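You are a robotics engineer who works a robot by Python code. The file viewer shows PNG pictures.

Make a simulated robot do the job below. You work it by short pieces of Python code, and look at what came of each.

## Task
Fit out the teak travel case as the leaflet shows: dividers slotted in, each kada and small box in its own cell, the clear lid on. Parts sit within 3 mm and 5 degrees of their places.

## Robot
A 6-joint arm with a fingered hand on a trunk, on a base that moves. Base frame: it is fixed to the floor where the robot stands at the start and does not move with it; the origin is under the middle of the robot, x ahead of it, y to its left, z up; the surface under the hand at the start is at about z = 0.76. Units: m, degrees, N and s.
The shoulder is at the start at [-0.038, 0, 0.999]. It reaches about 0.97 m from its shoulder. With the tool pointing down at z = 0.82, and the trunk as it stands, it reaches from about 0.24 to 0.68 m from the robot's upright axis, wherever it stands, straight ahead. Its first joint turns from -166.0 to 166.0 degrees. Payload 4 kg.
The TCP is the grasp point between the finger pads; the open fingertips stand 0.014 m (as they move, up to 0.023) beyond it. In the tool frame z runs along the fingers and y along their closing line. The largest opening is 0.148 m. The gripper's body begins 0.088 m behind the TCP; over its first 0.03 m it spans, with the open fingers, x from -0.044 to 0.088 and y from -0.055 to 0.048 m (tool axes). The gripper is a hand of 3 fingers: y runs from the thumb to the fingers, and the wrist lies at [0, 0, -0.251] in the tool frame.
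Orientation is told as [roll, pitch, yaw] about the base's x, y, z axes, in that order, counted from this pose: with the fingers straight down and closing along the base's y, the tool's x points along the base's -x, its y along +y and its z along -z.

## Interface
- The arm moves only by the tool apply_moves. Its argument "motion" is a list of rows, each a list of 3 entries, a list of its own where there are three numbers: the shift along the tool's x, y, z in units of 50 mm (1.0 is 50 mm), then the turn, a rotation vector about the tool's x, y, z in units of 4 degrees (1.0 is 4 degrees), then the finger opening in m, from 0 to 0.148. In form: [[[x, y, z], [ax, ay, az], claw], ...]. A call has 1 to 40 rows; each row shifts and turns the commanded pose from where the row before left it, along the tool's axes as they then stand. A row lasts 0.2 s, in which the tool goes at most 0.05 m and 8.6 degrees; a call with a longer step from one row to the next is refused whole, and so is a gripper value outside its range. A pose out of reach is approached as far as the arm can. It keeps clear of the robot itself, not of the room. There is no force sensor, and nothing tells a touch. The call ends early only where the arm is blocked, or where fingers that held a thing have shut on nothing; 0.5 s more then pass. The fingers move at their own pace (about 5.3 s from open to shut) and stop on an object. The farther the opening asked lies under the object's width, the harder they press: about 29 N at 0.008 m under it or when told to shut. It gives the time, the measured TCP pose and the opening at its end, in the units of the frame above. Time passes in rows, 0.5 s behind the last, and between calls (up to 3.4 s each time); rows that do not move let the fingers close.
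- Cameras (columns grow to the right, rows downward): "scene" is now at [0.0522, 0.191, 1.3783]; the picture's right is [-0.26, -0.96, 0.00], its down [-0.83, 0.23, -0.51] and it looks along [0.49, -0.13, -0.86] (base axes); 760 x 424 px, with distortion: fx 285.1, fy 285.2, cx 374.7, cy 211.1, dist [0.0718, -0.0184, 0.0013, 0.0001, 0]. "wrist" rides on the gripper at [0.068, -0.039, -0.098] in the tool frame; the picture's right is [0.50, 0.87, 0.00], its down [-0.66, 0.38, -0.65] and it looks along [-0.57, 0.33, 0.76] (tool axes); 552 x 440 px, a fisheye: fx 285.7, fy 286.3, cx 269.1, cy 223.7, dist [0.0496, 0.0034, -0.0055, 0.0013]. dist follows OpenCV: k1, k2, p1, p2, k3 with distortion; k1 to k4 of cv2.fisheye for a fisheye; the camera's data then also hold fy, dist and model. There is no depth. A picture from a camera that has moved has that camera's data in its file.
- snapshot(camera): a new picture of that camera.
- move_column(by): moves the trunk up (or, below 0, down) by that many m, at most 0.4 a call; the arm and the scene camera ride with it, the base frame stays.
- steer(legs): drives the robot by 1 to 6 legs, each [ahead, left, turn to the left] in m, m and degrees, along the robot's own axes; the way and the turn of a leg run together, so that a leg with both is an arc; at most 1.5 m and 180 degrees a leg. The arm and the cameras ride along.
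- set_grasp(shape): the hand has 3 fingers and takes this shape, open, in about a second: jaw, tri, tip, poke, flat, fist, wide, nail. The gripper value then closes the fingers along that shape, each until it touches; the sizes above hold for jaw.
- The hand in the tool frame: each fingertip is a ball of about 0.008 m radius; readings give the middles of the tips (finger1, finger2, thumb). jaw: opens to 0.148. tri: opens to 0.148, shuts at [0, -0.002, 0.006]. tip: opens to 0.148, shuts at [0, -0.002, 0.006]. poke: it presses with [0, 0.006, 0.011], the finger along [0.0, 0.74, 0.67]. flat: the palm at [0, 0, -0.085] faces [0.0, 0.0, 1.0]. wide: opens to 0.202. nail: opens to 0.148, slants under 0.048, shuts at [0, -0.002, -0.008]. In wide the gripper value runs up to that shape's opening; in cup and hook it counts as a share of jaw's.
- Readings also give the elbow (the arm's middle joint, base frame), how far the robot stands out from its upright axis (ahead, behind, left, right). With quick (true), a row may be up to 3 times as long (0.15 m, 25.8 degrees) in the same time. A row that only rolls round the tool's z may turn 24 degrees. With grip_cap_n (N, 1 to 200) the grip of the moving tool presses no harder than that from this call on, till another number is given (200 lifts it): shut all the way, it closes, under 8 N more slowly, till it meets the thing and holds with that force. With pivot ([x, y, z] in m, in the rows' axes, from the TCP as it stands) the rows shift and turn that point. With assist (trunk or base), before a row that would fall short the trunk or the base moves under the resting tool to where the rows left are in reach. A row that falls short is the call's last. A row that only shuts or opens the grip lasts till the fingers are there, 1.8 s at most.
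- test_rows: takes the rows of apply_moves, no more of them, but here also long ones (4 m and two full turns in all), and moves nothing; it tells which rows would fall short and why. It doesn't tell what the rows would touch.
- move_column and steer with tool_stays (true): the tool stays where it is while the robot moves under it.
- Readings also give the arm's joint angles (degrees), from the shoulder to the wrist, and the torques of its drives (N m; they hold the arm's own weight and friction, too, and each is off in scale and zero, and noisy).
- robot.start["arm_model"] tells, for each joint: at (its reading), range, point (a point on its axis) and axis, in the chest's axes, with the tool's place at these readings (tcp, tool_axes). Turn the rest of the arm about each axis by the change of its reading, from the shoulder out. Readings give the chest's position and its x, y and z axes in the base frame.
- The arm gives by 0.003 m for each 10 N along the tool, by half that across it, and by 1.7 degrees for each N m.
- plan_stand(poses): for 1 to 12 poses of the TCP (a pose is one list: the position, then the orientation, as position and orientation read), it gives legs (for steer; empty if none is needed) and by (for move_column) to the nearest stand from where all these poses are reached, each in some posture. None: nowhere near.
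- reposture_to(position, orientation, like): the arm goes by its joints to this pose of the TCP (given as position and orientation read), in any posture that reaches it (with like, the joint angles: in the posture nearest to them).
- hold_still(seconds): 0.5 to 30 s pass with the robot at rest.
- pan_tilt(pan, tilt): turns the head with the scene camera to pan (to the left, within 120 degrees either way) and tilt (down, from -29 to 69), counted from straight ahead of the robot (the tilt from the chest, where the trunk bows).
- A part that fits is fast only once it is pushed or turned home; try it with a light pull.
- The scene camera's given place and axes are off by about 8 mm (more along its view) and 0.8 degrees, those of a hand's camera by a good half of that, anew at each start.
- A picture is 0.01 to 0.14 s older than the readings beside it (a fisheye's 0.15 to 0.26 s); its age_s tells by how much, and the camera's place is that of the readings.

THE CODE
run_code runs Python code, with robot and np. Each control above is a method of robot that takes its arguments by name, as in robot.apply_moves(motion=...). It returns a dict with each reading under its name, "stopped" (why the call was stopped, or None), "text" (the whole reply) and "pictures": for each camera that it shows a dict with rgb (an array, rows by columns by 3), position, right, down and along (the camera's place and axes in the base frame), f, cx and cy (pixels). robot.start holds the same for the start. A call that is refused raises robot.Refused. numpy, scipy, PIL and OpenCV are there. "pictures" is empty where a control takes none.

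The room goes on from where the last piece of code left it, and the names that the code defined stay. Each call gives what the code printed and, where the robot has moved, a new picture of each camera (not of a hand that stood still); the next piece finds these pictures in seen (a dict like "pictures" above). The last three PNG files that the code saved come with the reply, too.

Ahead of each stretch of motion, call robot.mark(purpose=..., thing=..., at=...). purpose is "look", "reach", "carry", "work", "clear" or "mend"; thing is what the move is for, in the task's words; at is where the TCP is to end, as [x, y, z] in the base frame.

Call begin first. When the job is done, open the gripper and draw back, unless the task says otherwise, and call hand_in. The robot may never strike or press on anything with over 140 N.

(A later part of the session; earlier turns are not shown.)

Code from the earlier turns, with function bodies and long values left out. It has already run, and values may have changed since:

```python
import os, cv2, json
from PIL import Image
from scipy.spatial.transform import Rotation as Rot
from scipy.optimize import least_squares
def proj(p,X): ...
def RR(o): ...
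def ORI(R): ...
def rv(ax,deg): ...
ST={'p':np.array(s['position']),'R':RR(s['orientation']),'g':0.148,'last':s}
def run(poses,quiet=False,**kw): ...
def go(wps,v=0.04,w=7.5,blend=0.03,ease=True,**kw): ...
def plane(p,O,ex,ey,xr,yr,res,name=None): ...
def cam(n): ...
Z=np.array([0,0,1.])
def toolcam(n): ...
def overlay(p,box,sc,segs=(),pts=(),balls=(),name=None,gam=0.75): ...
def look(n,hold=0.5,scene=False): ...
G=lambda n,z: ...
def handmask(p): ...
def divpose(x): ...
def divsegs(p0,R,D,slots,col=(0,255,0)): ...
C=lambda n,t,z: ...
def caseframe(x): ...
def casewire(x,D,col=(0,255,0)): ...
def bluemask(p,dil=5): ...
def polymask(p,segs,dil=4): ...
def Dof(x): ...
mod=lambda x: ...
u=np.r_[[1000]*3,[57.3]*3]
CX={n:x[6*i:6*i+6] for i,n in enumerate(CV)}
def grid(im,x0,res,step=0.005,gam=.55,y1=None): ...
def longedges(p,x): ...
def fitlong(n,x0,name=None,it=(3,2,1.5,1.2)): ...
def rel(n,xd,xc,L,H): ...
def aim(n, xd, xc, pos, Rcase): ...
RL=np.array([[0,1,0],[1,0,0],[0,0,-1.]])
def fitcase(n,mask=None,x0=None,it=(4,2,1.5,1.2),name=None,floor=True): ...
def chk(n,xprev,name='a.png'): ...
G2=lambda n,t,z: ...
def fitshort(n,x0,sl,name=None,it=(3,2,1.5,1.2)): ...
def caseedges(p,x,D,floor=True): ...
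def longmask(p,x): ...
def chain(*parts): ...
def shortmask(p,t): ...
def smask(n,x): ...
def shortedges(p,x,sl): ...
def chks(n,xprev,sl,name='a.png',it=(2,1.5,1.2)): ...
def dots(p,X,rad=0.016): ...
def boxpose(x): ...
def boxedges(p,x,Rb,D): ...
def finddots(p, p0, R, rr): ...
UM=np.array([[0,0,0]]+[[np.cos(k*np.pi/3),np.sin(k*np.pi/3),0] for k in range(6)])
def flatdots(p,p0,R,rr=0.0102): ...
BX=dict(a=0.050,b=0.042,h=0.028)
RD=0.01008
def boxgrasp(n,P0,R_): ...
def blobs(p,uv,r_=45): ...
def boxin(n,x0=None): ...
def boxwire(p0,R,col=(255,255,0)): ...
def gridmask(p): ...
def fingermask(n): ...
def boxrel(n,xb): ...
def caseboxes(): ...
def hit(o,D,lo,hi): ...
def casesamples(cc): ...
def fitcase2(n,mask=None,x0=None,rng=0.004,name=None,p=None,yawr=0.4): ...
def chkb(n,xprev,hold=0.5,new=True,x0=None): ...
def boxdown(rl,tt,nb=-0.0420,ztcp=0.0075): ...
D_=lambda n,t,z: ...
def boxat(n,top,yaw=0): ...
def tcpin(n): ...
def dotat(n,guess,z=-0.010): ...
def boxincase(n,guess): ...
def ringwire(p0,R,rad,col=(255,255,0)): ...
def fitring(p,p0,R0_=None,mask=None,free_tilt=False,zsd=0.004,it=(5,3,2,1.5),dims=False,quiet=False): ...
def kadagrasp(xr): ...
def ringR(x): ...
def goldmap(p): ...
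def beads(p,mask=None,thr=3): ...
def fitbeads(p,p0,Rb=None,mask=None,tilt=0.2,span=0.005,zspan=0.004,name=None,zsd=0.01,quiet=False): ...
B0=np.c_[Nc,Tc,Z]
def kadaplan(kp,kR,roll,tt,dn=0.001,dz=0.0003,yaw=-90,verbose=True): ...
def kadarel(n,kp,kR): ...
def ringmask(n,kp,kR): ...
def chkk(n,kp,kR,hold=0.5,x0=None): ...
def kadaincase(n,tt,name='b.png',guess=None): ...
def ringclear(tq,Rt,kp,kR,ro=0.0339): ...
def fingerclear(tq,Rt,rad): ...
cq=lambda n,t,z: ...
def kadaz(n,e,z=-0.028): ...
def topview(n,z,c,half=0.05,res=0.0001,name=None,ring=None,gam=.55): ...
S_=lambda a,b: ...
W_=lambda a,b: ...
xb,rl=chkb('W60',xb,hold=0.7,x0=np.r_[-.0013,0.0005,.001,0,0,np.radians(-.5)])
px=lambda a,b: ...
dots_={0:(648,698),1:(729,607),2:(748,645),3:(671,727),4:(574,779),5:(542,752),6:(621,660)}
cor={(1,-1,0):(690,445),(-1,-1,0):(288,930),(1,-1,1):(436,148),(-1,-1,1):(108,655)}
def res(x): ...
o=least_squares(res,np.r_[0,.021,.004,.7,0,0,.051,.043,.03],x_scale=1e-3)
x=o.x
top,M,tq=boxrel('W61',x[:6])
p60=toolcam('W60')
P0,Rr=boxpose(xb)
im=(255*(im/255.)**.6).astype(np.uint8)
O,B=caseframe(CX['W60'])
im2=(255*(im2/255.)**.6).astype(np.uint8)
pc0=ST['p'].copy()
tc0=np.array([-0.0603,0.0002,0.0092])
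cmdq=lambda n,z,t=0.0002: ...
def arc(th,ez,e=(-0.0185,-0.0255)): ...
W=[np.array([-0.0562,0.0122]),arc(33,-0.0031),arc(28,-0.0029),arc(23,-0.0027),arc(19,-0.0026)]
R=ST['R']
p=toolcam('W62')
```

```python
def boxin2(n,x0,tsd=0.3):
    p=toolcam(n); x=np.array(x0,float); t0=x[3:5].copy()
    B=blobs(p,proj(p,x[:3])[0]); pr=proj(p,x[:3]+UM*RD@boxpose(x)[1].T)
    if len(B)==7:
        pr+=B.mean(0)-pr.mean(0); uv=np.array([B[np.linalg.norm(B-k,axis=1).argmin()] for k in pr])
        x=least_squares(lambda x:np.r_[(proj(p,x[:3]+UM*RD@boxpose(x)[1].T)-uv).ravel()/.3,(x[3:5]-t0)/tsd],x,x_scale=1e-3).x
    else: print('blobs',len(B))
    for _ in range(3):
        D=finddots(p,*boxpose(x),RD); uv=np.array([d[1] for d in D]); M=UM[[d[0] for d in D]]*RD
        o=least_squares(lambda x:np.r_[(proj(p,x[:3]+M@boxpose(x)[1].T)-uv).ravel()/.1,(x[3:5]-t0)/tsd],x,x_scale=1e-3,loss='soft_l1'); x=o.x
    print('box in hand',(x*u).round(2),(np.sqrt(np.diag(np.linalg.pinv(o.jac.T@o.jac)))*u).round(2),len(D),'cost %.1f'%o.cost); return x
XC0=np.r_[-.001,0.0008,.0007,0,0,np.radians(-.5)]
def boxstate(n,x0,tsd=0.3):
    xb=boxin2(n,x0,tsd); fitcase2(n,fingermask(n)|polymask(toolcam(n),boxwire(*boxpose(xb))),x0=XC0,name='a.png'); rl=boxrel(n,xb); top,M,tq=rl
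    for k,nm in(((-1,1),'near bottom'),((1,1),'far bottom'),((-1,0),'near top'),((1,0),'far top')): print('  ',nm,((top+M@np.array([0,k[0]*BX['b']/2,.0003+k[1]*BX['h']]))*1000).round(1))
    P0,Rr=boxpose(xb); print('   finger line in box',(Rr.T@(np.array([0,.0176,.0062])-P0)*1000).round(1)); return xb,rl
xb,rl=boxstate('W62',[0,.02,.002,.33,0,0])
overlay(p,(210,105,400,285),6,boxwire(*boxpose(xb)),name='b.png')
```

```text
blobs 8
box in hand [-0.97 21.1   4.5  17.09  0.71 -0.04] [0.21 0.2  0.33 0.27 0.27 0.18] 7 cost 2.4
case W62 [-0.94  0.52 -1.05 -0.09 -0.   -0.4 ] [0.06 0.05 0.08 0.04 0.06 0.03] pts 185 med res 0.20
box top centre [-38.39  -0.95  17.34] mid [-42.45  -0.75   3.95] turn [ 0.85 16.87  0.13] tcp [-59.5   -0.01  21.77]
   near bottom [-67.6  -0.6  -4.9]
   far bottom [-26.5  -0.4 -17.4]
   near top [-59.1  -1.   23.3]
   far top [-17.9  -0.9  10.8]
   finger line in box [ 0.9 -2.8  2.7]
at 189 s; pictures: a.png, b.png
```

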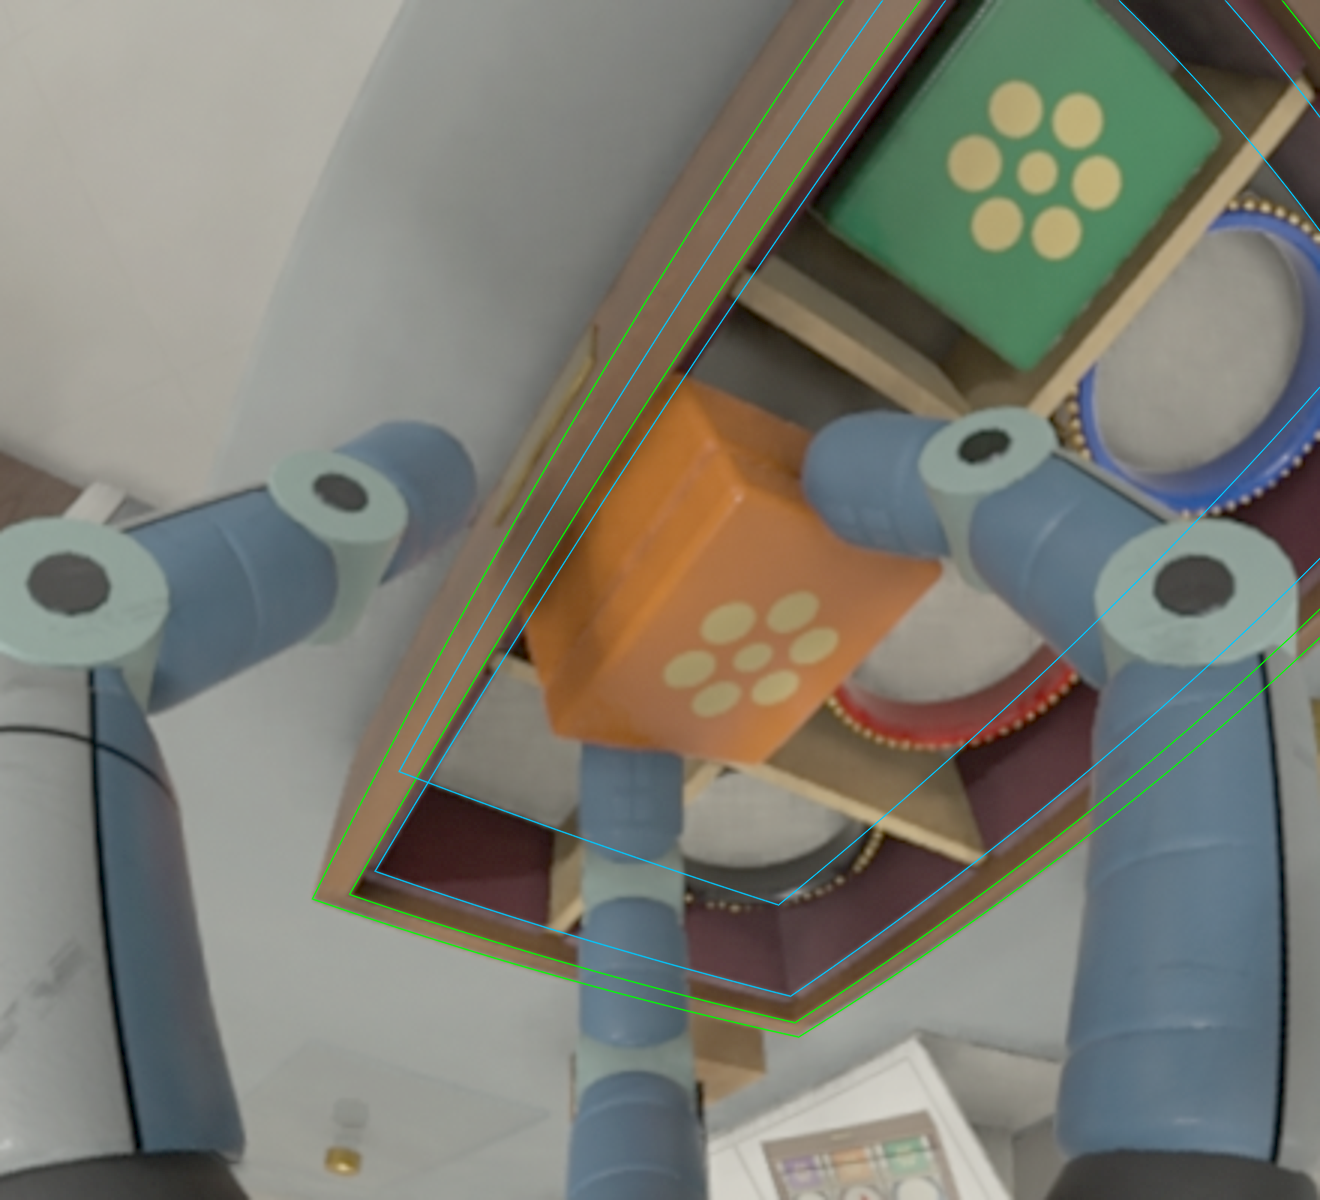

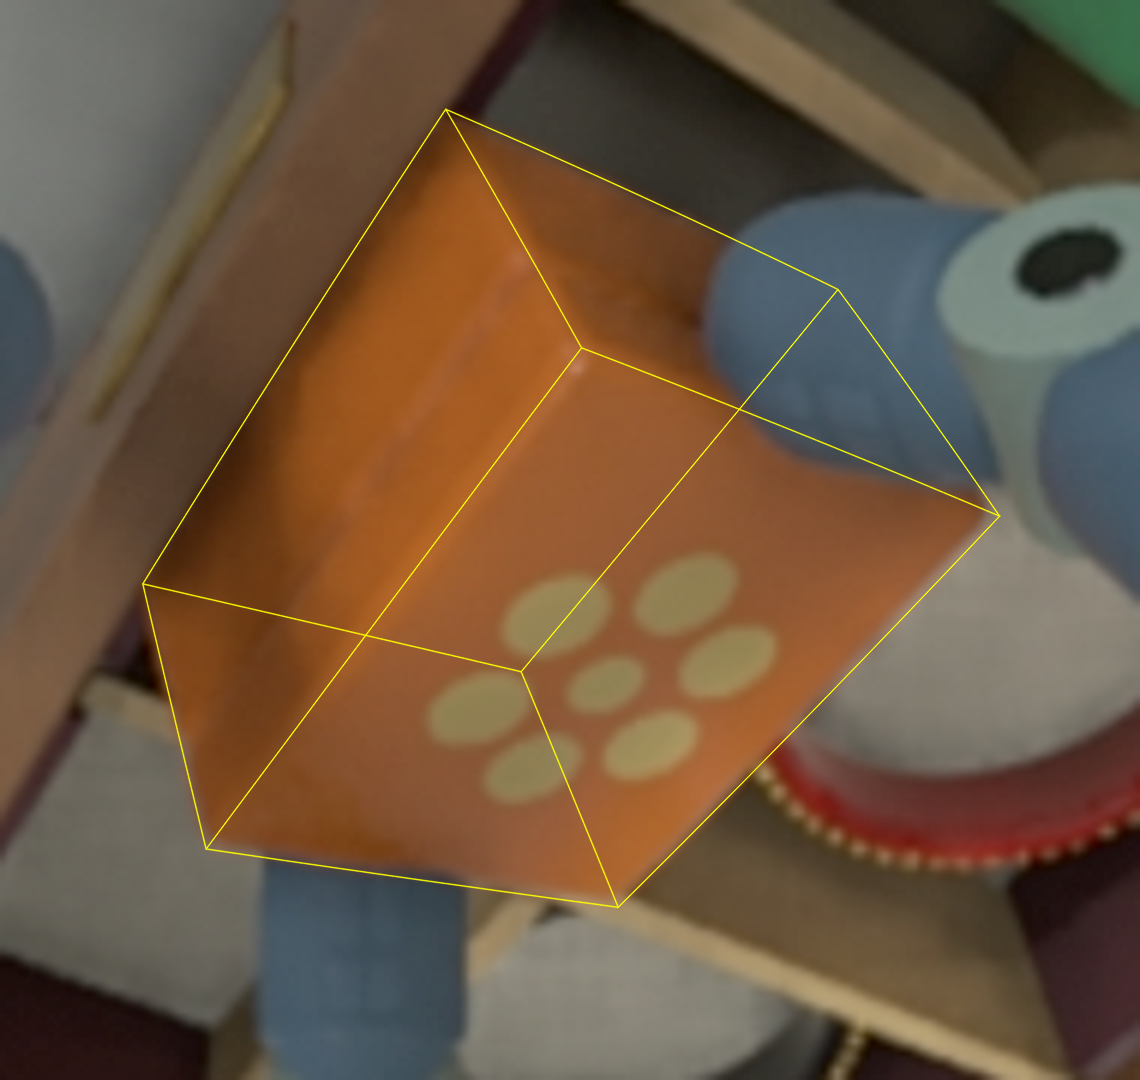

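```python
BX['h']=0.030; e_=(-0.0187,-0.0277)
W=[np.array([-0.0607,0.0232]),arc(14,-0.0040,e_),arc(9,-0.0037,e_),arc(4,-0.0034,e_),arc(0,-0.0032,e_)]
print(np.array(W)*1000)
run([(cmdq(*w),R,0.053) for w in W])
look('W63'); xb,rl=boxstate('W63',[-.001,.0204,.0035,0,0,0])
```

```text
[[-60.7     23.2   ]
 [-62.0542  24.5533]
 [-64.097   26.9336]
 [-66.3133  29.1281]
 [-68.2     30.7   ]]
t 190.2 stopped None pos [0.4502, -0.1129, 0.838] ori [0.2, -0.1, -67.0] gap 0.0532
  cmd [ 0.4504 -0.1133  0.8373] [  0.    0.  -66.8] err mm [-0.2  0.4  0.7]
  tips [[0.0308, 0.0168, 0.0055], [-0.031, 0.0169, 0.006], [0.0001, -0.0345, 0.0058]] 
  q [13.8, 19.8, 0.0, 103.1, 3.9, 46.0, -39.3] tq [1.61, -18.46, 0.83, -5.03, -0.34, 0.76, -0.1] base [-0.0005, 0.0036, -0.2] trunk [-0.148, 0.169]
W63 tcp [ 0.4503 -0.1127  0.8384] [  0.16  -0.04 -67.05] err mm [-0.15  0.52  1.06] rot err [ 0.03 -0.16 -0.25] gap 0.0536 tips [[0.0308, 0.0168, 0.0055], [-0.031, 0.0169, 0.006], [0.0001, -0.0345, 0.0058]]
box in hand [-0.87 20.6   3.34 -0.42  0.61 -0.09] [0.22 0.21 0.35 0.33 0.33 0.19] 7 cost 1.7
case W63 [-2.15  0.05  0.2  -0.23 -0.   -0.47] [0.06 0.04 0.06 0.03 0.06 0.03] pts 192 med res 0.19
box top centre [-46.58  -0.57  26.92] mid [-46.44  -0.37  12.92] turn [ 0.81 -0.58  0.15] tcp [-67.19   0.28  30.2 ]
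   near bottom [-67.8  -0.2  -3.6]
   far bottom [-24.8  -0.1  -3.2]
   near top [-68.1  -0.6  26.4]
   far top [-25.1  -0.5  26.8]
   finger line in box [ 0.8 -3.   2.8]
at 191 s; pictures: scene, wrist, a.png
```

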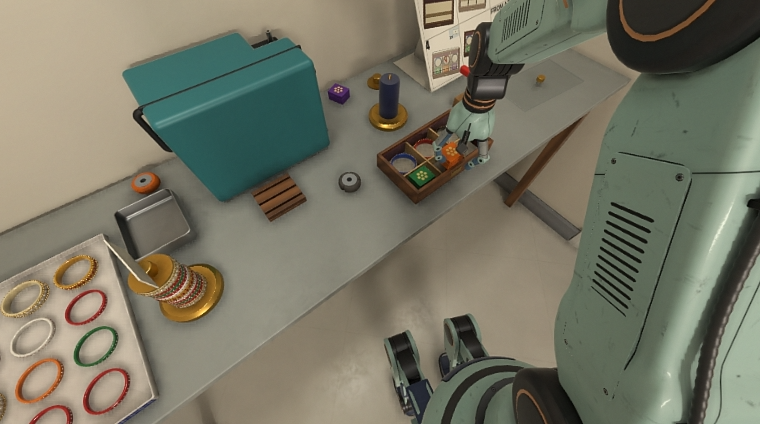

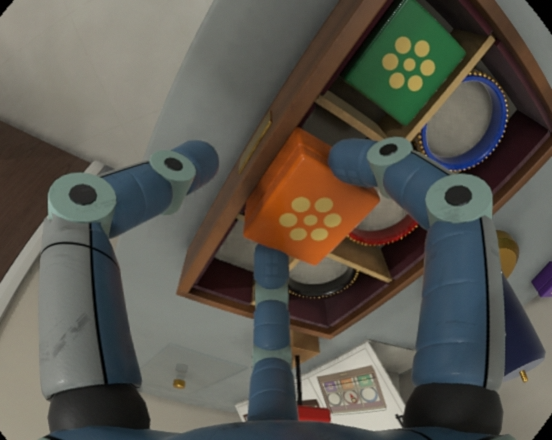

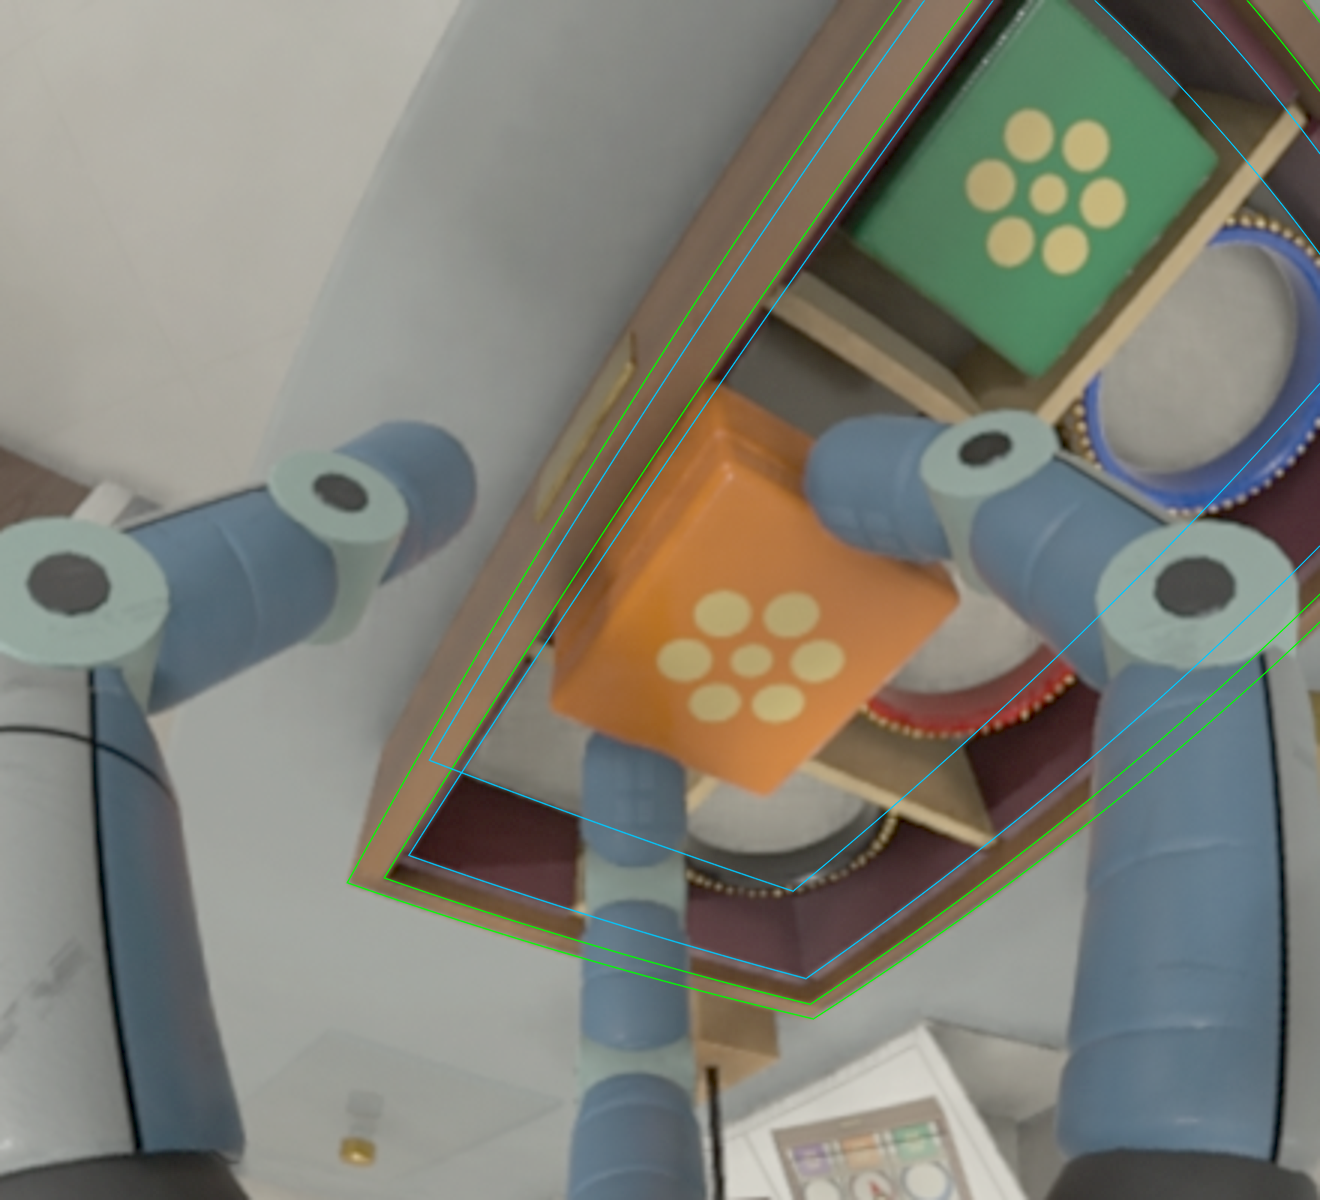

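```python
try: boxincase('W30',(-0.0372,0.080,-0.010))
except Exception as ex: print('x',ex)
robot.mark(purpose='carry',thing='orange box',at=list(map(float,cmdq(-0.0601,0.0094))))
run(chain(([(cmdq(-0.0601,0.0312),R,0.053)],dict(v=0.004)),[(cmdq(-0.0601,0.0305),R,0.053)],([(cmdq(-0.0601,0.0094),R,0.053)],dict(v=0.005))))
look('W64'); xb,rl=boxstate('W64',xb,0.05); print(fingerclear(rl[2],RR([0,0,-90]),0.0428))
```

```text
W30 box at [-37.92  80.07 -10.  ] by scale [-37.63  79.76 -10.58] yaw 0.20 dots 7
t 193.3 stopped None pos [0.4592, -0.1084, 0.8205] ori [0.4, -0.1, -66.8] gap 0.0539
  cmd [ 0.4579 -0.1101  0.816 ] [  0.    0.  -66.8] err mm [1.3 1.7 4.5]
  tips [[0.03, 0.0189, 0.006], [-0.0321, 0.0187, 0.0064], [0.0001, -0.0345, 0.0058]] 
  q [13.1, 22.2, 0.0, 102.1, 3.8, 44.4, -38.7] tq [2.72, -13.16, 0.71, -1.43, -0.67, 1.21, -0.09] base [-0.0005, 0.0036, -0.2] trunk [-0.148, 0.169]
W64 tcp [ 0.4598 -0.1081  0.8223] [  0.43  -0.04 -66.8 ] err mm [1.94 1.95 6.35] rot err [ 0.13 -0.41  0.  ] gap 0.0539 tips [[0.03, 0.0189, 0.006], [-0.0321, 0.0187, 0.0064], [0.0001, -0.0345, 0.0058]]
box in hand [-1.35 24.8   4.66 31.82  0.56 -0.36] [0.23 0.23 0.36 0.2  0.24 0.17] 7 cost 13.6
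case W64 [-0.98  1.18  1.36 -0.07 -0.06 -0.29] [0.06 0.05 0.08 0.03 0.06 0.03] pts 185 med res 0.19
box top centre [-32.92  -1.28   8.59] mid [-40.23  -1.18  -3.35] turn [ 0.55 31.46  0.49] tcp [-57.75   0.01  13.1 ]
   near bottom [-67.1  -1.3  -6. ]
   far bottom [-30.4  -0.8 -28.5]
   near top [-51.4  -1.5  19.6]
   far top [-14.7  -1.   -2.9]
   finger line in box [ 1.4 -5.3  5.1]
[ 5.  5. 16.]
at 194 s; pictures: scene, wrist, a.png
```

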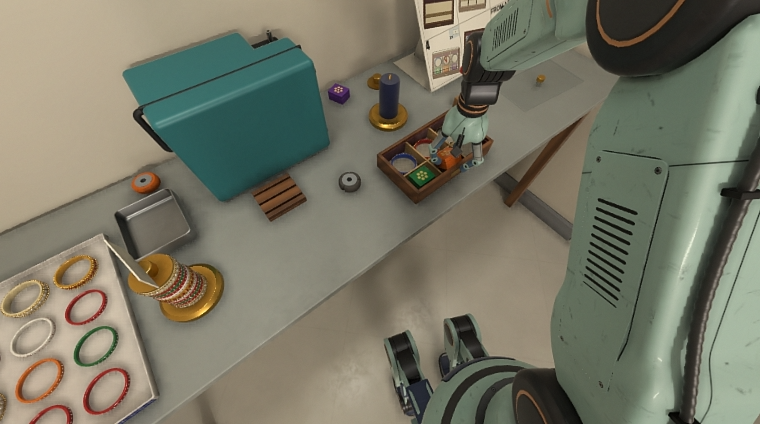

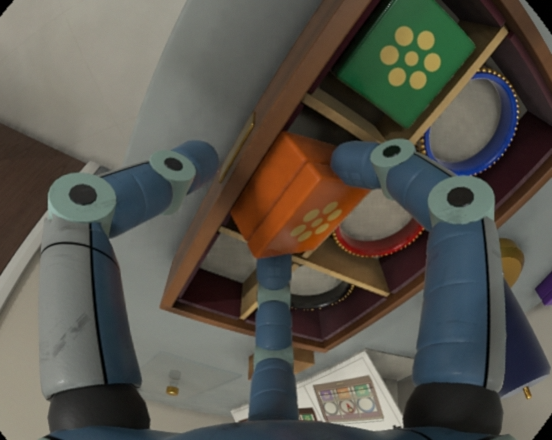

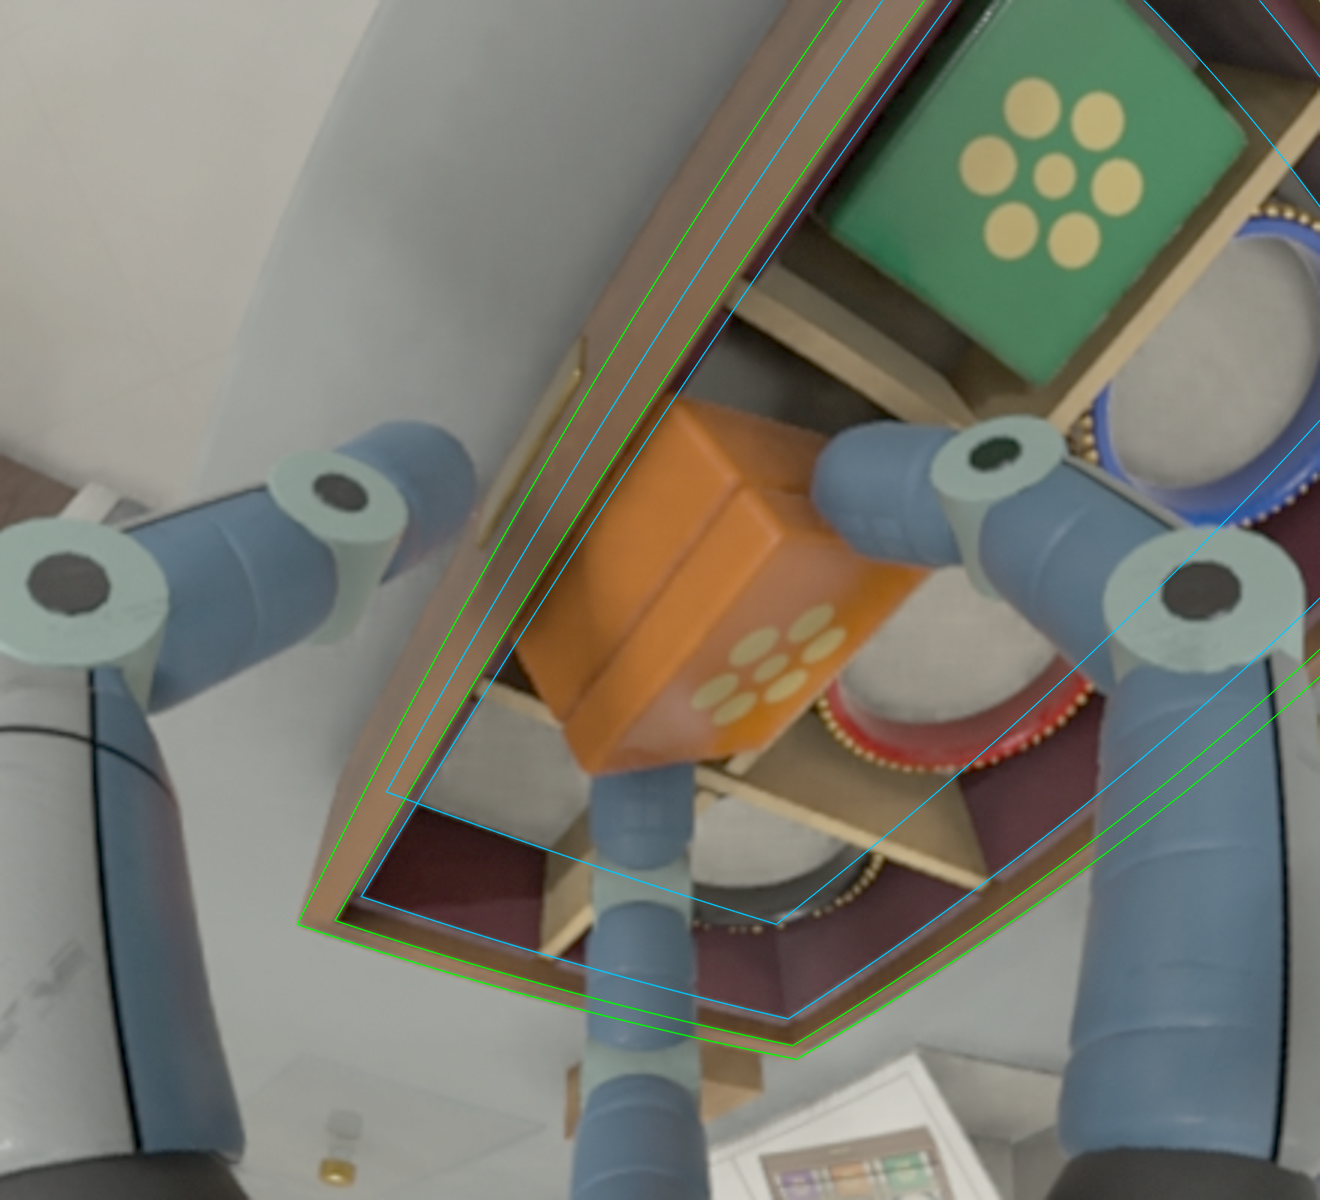

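```python
e_=(-0.0183,-0.0272)
W=[np.array([-0.0568,0.0135]),arc(28,-0.0043,e_),arc(22,-0.0039,e_),arc(16,-0.0037,e_),arc(10,-0.0035,e_),arc(4.5,-0.0033,e_),arc(0,-0.0031,e_),arc(0,-0.0031,e_)]
print(np.array(W)*1000)
robot.mark(purpose='mend',thing='orange box',at=list(map(float,cmdq(-0.0590,0.0315))))
run(chain([(cmdq(*w),R,0.053) for w in W],([(cmdq(-0.0590,0.0315),R,0.053)],dict(v=0.004))))
look('W65'); xb,rl=boxstate('W65',[-.001,.0204,.0035,0.05,0,0])
overlay(toolcam('W65'),(210,105,400,285),6,boxwire(*boxpose(xb)),name='b.png')
```

```text
[[-56.8     13.5   ]
 [-57.9724  17.3248]
 [-59.7432  20.6641]
 [-61.8116  23.6022]
 [-64.1548  26.309 ]
 [-66.5223  28.5804]
 [-68.6     30.3   ]
 [-68.6     30.3   ]]
t 196.7 stopped None pos [0.4581, -0.1101, 0.8401] ori [0.0, 0.0, -66.9] gap 0.0522
  cmd [ 0.4589 -0.1096  0.8381] [  0.    0.  -66.8] err mm [-0.8 -0.5  2. ]
  tips [[0.0298, 0.0158, 0.0062], [-0.0301, 0.0169, 0.0065], [0.0001, -0.0345, 0.0058]] 
  q [13.3, 20.5, 0.0, 101.5, 3.5, 47.1, -38.5] tq [0.22, -18.08, 1.22, -5.75, 0.11, -0.13, -0.07] base [-0.0005, 0.0036, -0.2] trunk [-0.148, 0.169]
W65 tcp [ 0.4575 -0.109   0.8392] [  0.05   0.04 -66.95] err mm [-1.34  0.64  1.09] rot err [ 0.06 -0.03 -0.15] gap 0.0529 tips [[0.0312, 0.0159, 0.0057], [-0.0301, 0.0169, 0.0065], [0.0001, -0.0345, 0.0058]]
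box in hand [-0.84 20.79  3.77 13.9   0.69 -0.87] [0.19 0.18 0.3  0.25 0.27 0.15] 7 cost 1.4
case W65 [-1.09  1.07 -0.12 -0.17 -0.09 -0.44] [0.05 0.04 0.06 0.03 0.06 0.03] pts 207 med res 0.19
box top centre [-39.24  -0.81  27.66] mid [-42.62  -0.62  14.07] turn [ 0.89 13.94  1.02] tcp [-60.04  -0.03  31.44]
   near bottom [-67.4  -0.8   3.4]
   far bottom [-25.7   0.   -6.9]
   near top [-60.2  -1.2  32.5]
   far top [-18.5  -0.4  22.2]
   finger line in box [ 0.8 -2.5  3.1]
at 197 s; pictures: scene, wrist, a.png, b.png
```

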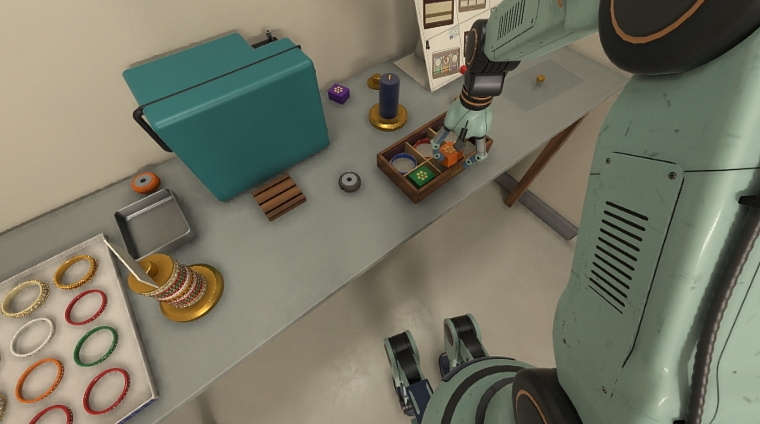

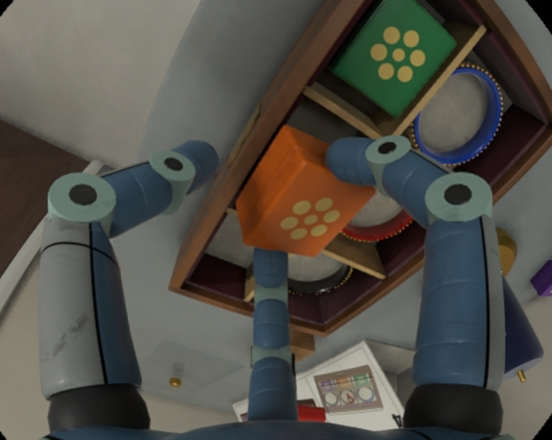

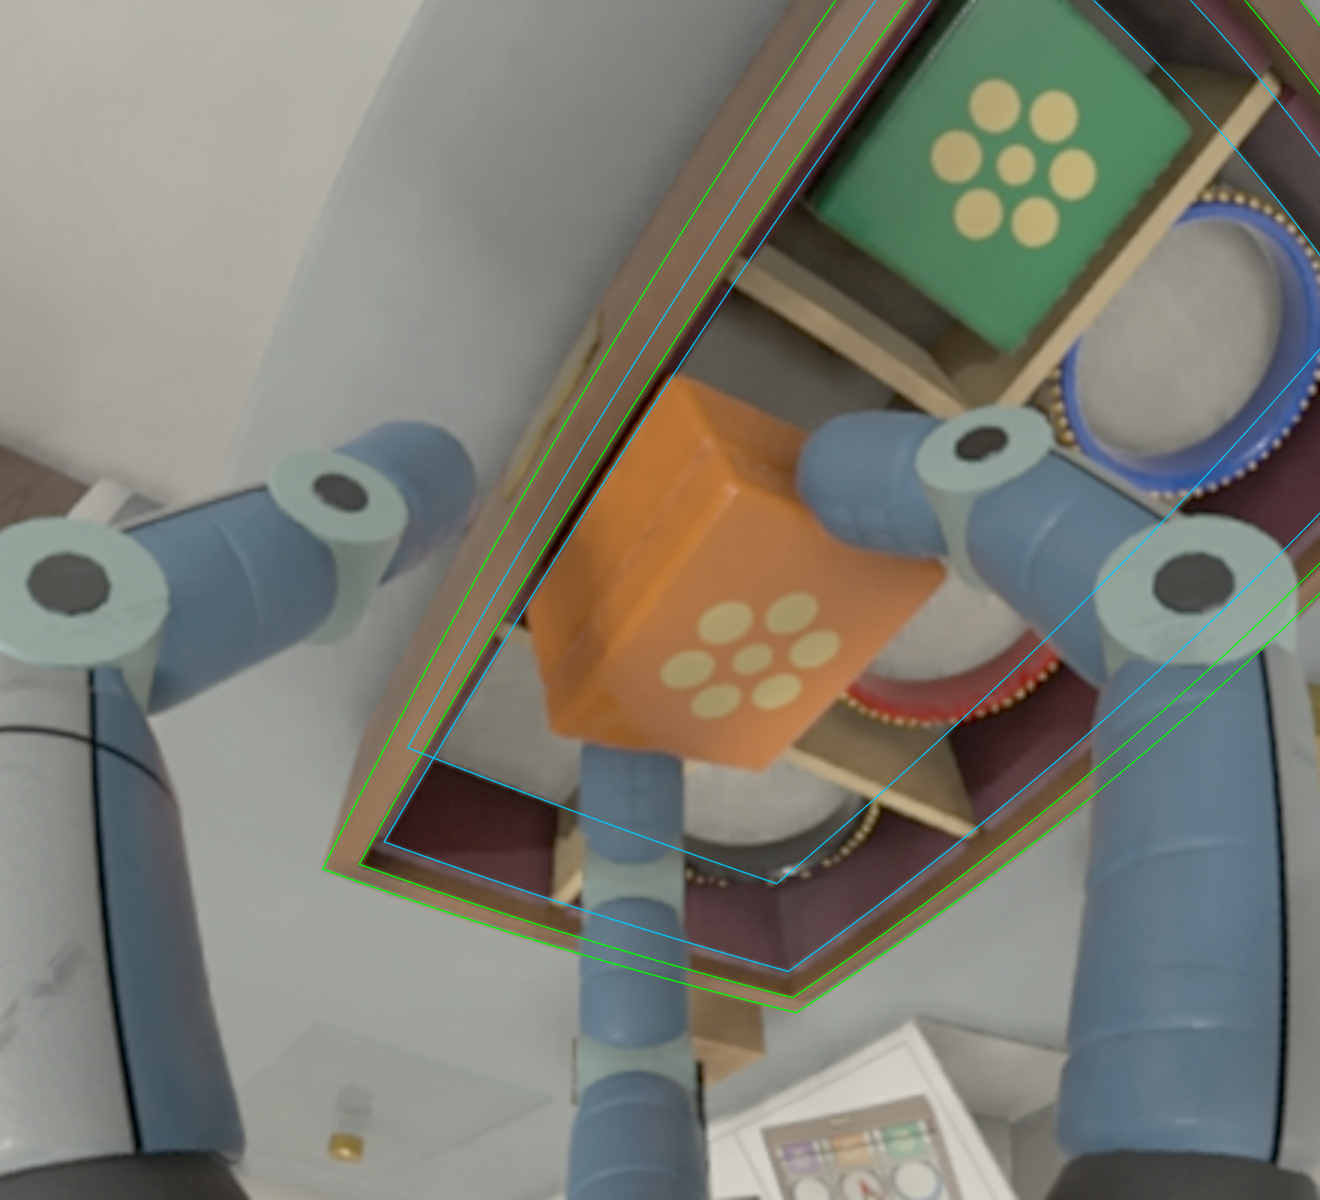

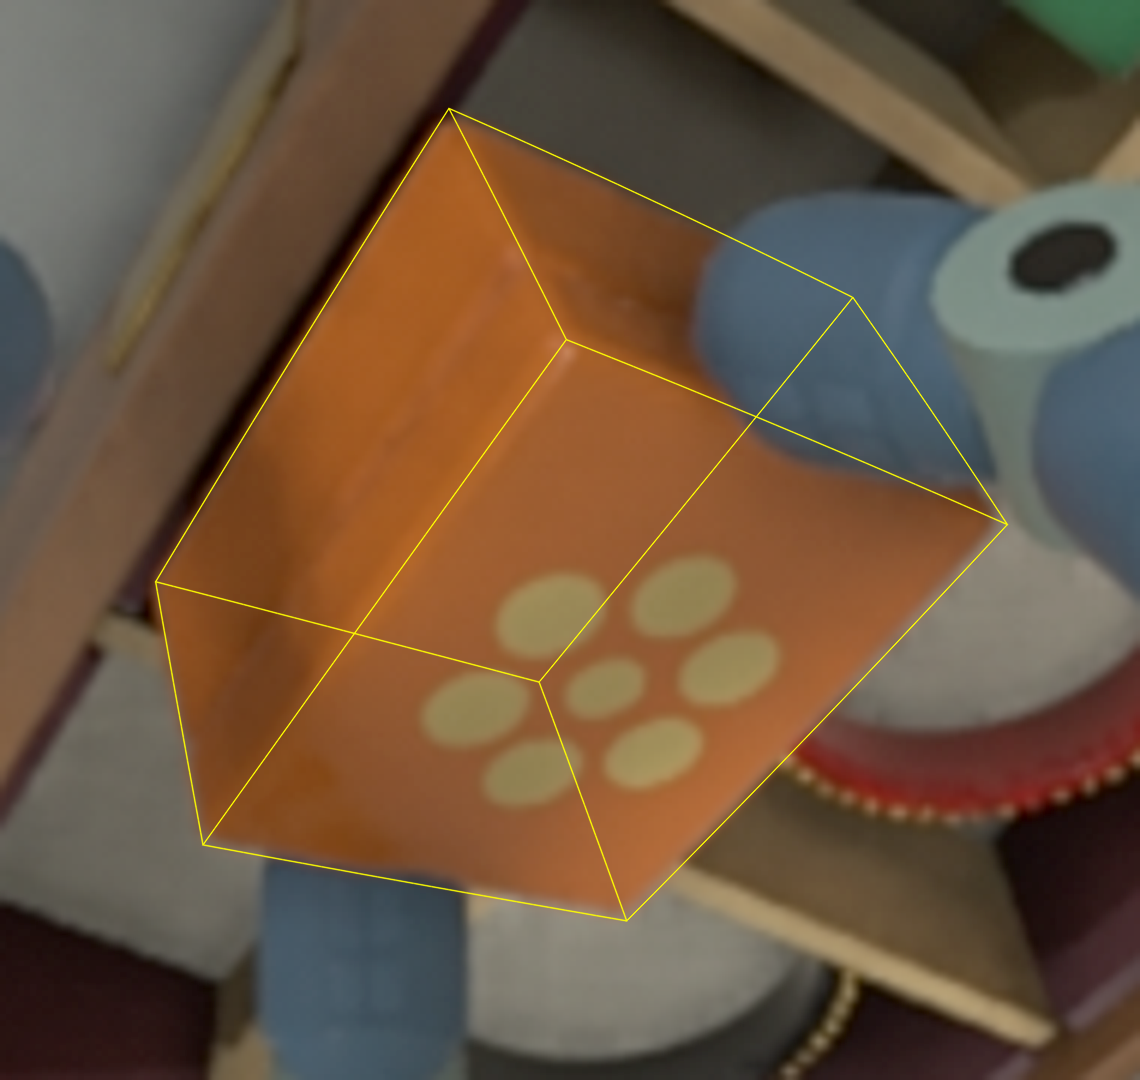

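```python
def boxaim(rl,pos,fixpitch=False):
    top,M,tq=rl; w=Rot.from_matrix(M@RL.T).as_rotvec()
    if not fixpitch: w[0]=0
    D=Rot.from_rotvec(-w).as_matrix(); tn=np.array(pos)+D@(tq-top); Bc=B0@rv(Z,-.45)
    return ST['p']+Bc@(tn-tq), Bc@D@Bc.T@ST['R'], tn
q,R,tn=boxaim(rl,[-0.0398,-0.0005,0.0275]); print(q,ORI(R),tn)
go([(q,R,0.053)],v=0.004,w=3.5)
look('W66'); xb,rl=boxstate('W66',xb)
```

```text
[ 0.4578 -0.1093  0.8328] [ 13.9364   0.0541 -67.8229] [-0.0609  0.0007  0.0262]
t 198.8 stopped None pos [0.4575, -0.1096, 0.835] ori [14.0, -0.2, -67.7] gap 0.0535
  cmd [ 0.4578 -0.1093  0.8328] [ 13.9364   0.0541 -67.8229] err mm [-0.3 -0.3  2.2]
  tips [[0.0304, 0.0187, 0.0061], [-0.0301, 0.0169, 0.0065], [0.0001, -0.0345, 0.0058]] 
  q [17.7, 16.2, 0.0, 112.2, 23.3, 31.9, -58.2] tq [0.72, -16.45, 0.94, -5.44, 0.18, -0.27, -0.1] base [-0.0005, 0.0036, -0.2] trunk [-0.148, 0.169]
W66 tcp [ 0.4559 -0.109   0.835 ] [ 13.92  -0.13 -67.85] err mm [-1.93  0.3   2.16] rot err [-0.18 -0.06 -0.03] gap 0.0535 tips [[0.0316, 0.0181, 0.0063], [-0.0301, 0.0169, 0.0065], [0.0001, -0.0345, 0.0058]]
box in hand [-0.82 21.72  3.65 13.6   0.86  0.51] [0.19 0.17 0.3  0.25 0.26 0.16] 7 cost 1.6
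case W66 [-2.22  1.75  0.59 -0.22 -0.   -0.38] [0.07 0.04 0.06 0.03 0.05 0.03] pts 212 med res 0.23
box top centre [-38.52  -1.2   28.12] mid [-38.44  -0.95  14.12] turn [ 1.   -0.33 -1.23] tcp [-60.46  -0.06  26.44]
   near bottom [-59.8  -0.2  -2.3]
   far bottom [-16.8  -1.1  -2.1]
   near top [-60.   -0.7  27.7]
   far top [-17.   -1.7  27.9]
   finger line in box [ 0.7 -3.4  3.5]
at 199 s; pictures: scene, wrist, a.png
```

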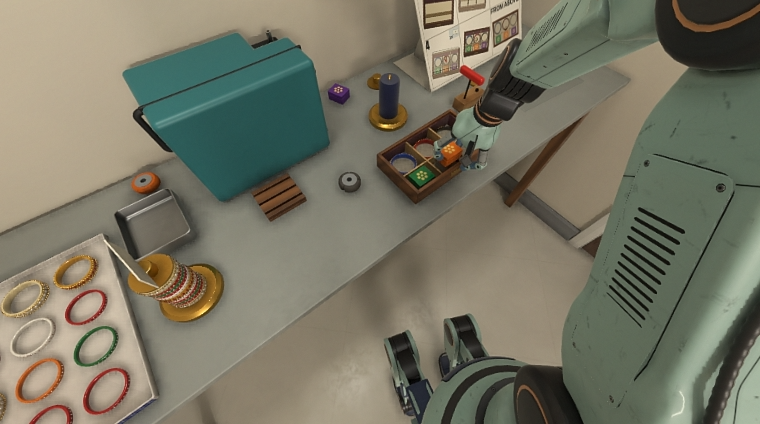

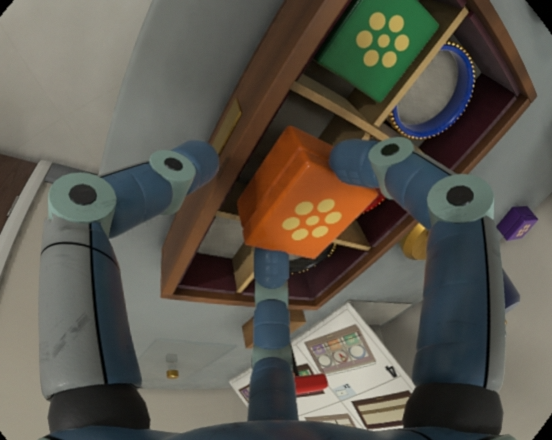

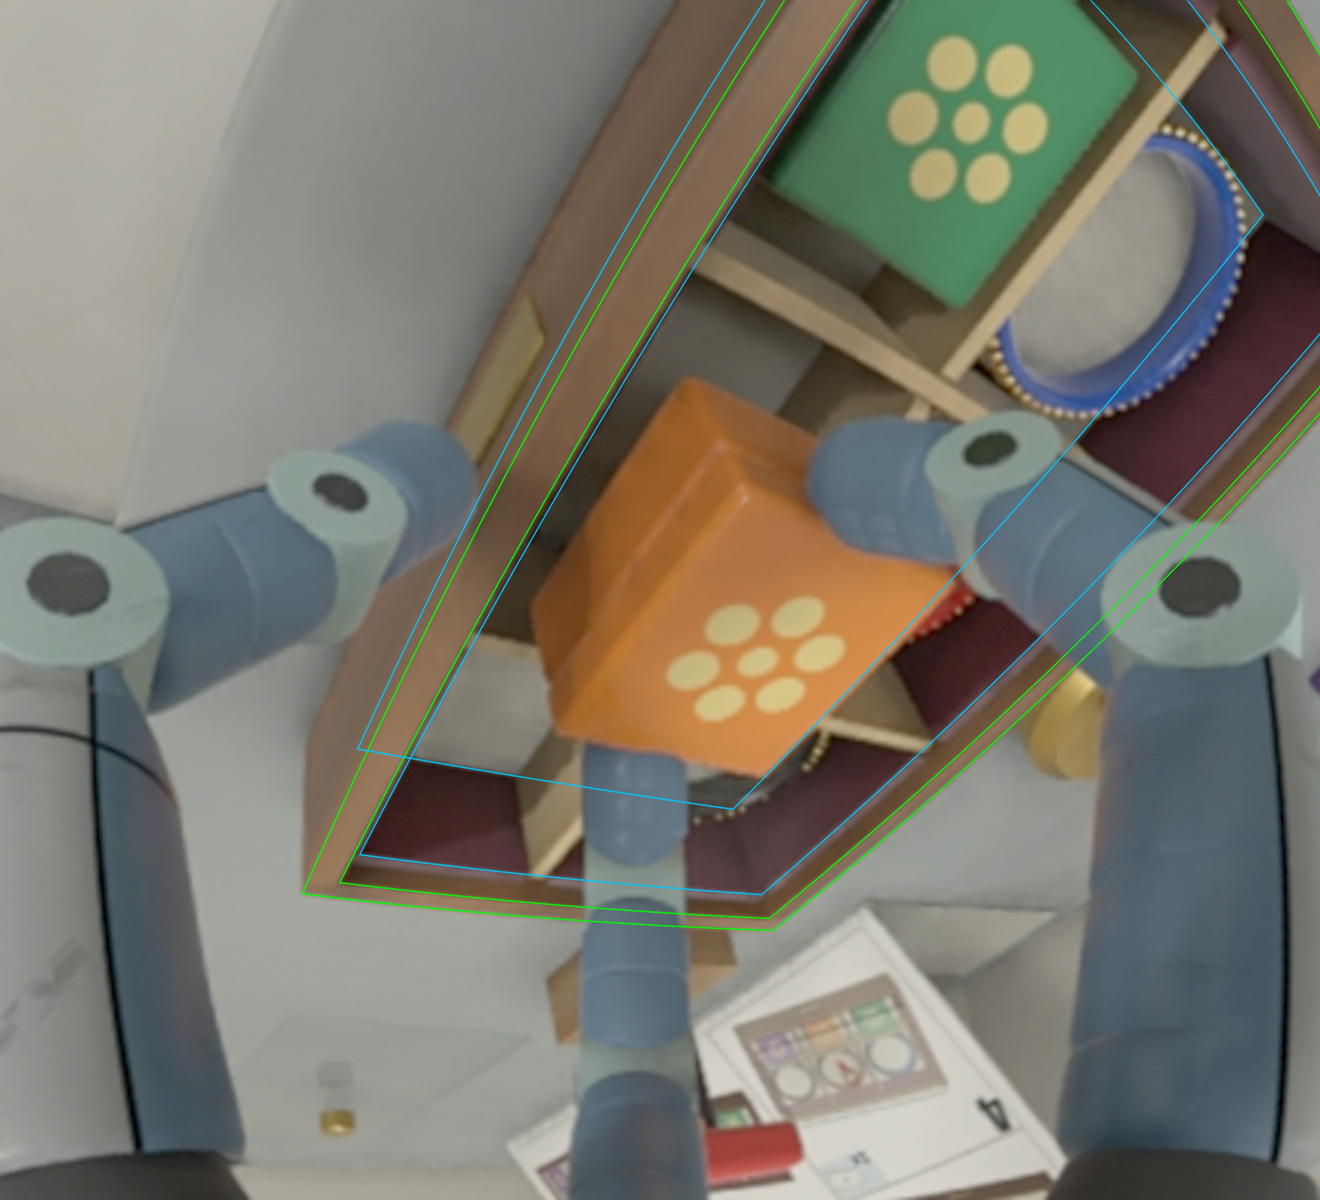

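```python
q1,R,tn=boxaim(rl,[-0.0396,-0.0005,0.0260]); q,R,tn=boxaim(rl,[-0.0399,-0.0005,0.0058]); Rt=(B0@rv(Z,-.45)).T@R
print(q,ORI(R),tn,[fingerclear(tn,Rt,r_) for r_ in(0.036,0.040,0.0428)])
robot.mark(purpose='carry',thing='orange box',at=list(map(float,q)))
run(chain([(q1,R,0.053)],([(q,R,0.053)],dict(v=0.005))))
look('W67'); xb,rl=boxstate('W67',xb); print([fingerclear(rl[2],Rt,r_) for r_ in(0.036,0.040,0.0428)])
```

```text
[ 0.4565 -0.1097  0.8106] [ 13.6108   0.0534 -66.5968] [-0.0619  0.0002  0.0042] [array([2.9, 3.3, 9.8]), array([ 1.6,  1.8, 13.7]), array([ 1.3,  1.4, 16.4])]
t 201.0 stopped None pos [0.4554, -0.11, 0.8108] ori [13.9, -0.1, -66.8] gap 0.0535
  cmd [ 0.4565 -0.1097  0.8106] [ 13.6108   0.0534 -66.5968] err mm [-1.1 -0.3  0.2]
  tips [[0.0316, 0.0181, 0.0063], [-0.0301, 0.0169, 0.0065], [0.0001, -0.0345, 0.0058]] 
  q [17.7, 18.5, 0.0, 113.1, 25.8, 29.2, -62.0] tq [0.68, -16.71, 0.95, -5.61, 0.22, -0.19, -0.11] base [-0.0005, 0.0036, -0.2] trunk [-0.148, 0.169]
W67 tcp [ 0.4564 -0.1102  0.8128] [ 13.94  -0.07 -66.86] err mm [-0.08 -0.54  2.19] rot err [ 0.02 -0.35 -0.27] gap 0.0535 tips [[0.0316, 0.0181, 0.0063], [-0.0301, 0.0169, 0.0065], [0.0001, -0.0345, 0.0058]]
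box in hand [-0.68 21.89  3.64 13.29  0.69  0.04] [0.19 0.17 0.29 0.24 0.26 0.15] 7 cost 1.3
case W67 [-0.48  0.23  0.61 -0.18  0.02 -0.36] [0.1  0.06 0.08 0.03 0.05 0.04] pts 155 med res 0.25
box top centre [-40.13  -0.33   5.98] mid [-39.97  -0.14  -8.02] turn [ 0.8  -0.66  0.17] tcp [-62.25   0.3    4.24]
   near bottom [-61.3   0.  -24.6]
   far bottom [-18.3   0.2 -24.1]
   near top [-61.6  -0.4   5.4]
   far top [-18.6  -0.3   5.9]
   finger line in box [ 0.6 -3.6  3.5]
[array([ 2.8,  3.3, 10.2]), array([ 1.5,  1.8, 14.1]), array([ 1.3,  1.4, 16.8])]
at 202 s; pictures: scene, wrist, a.png
```

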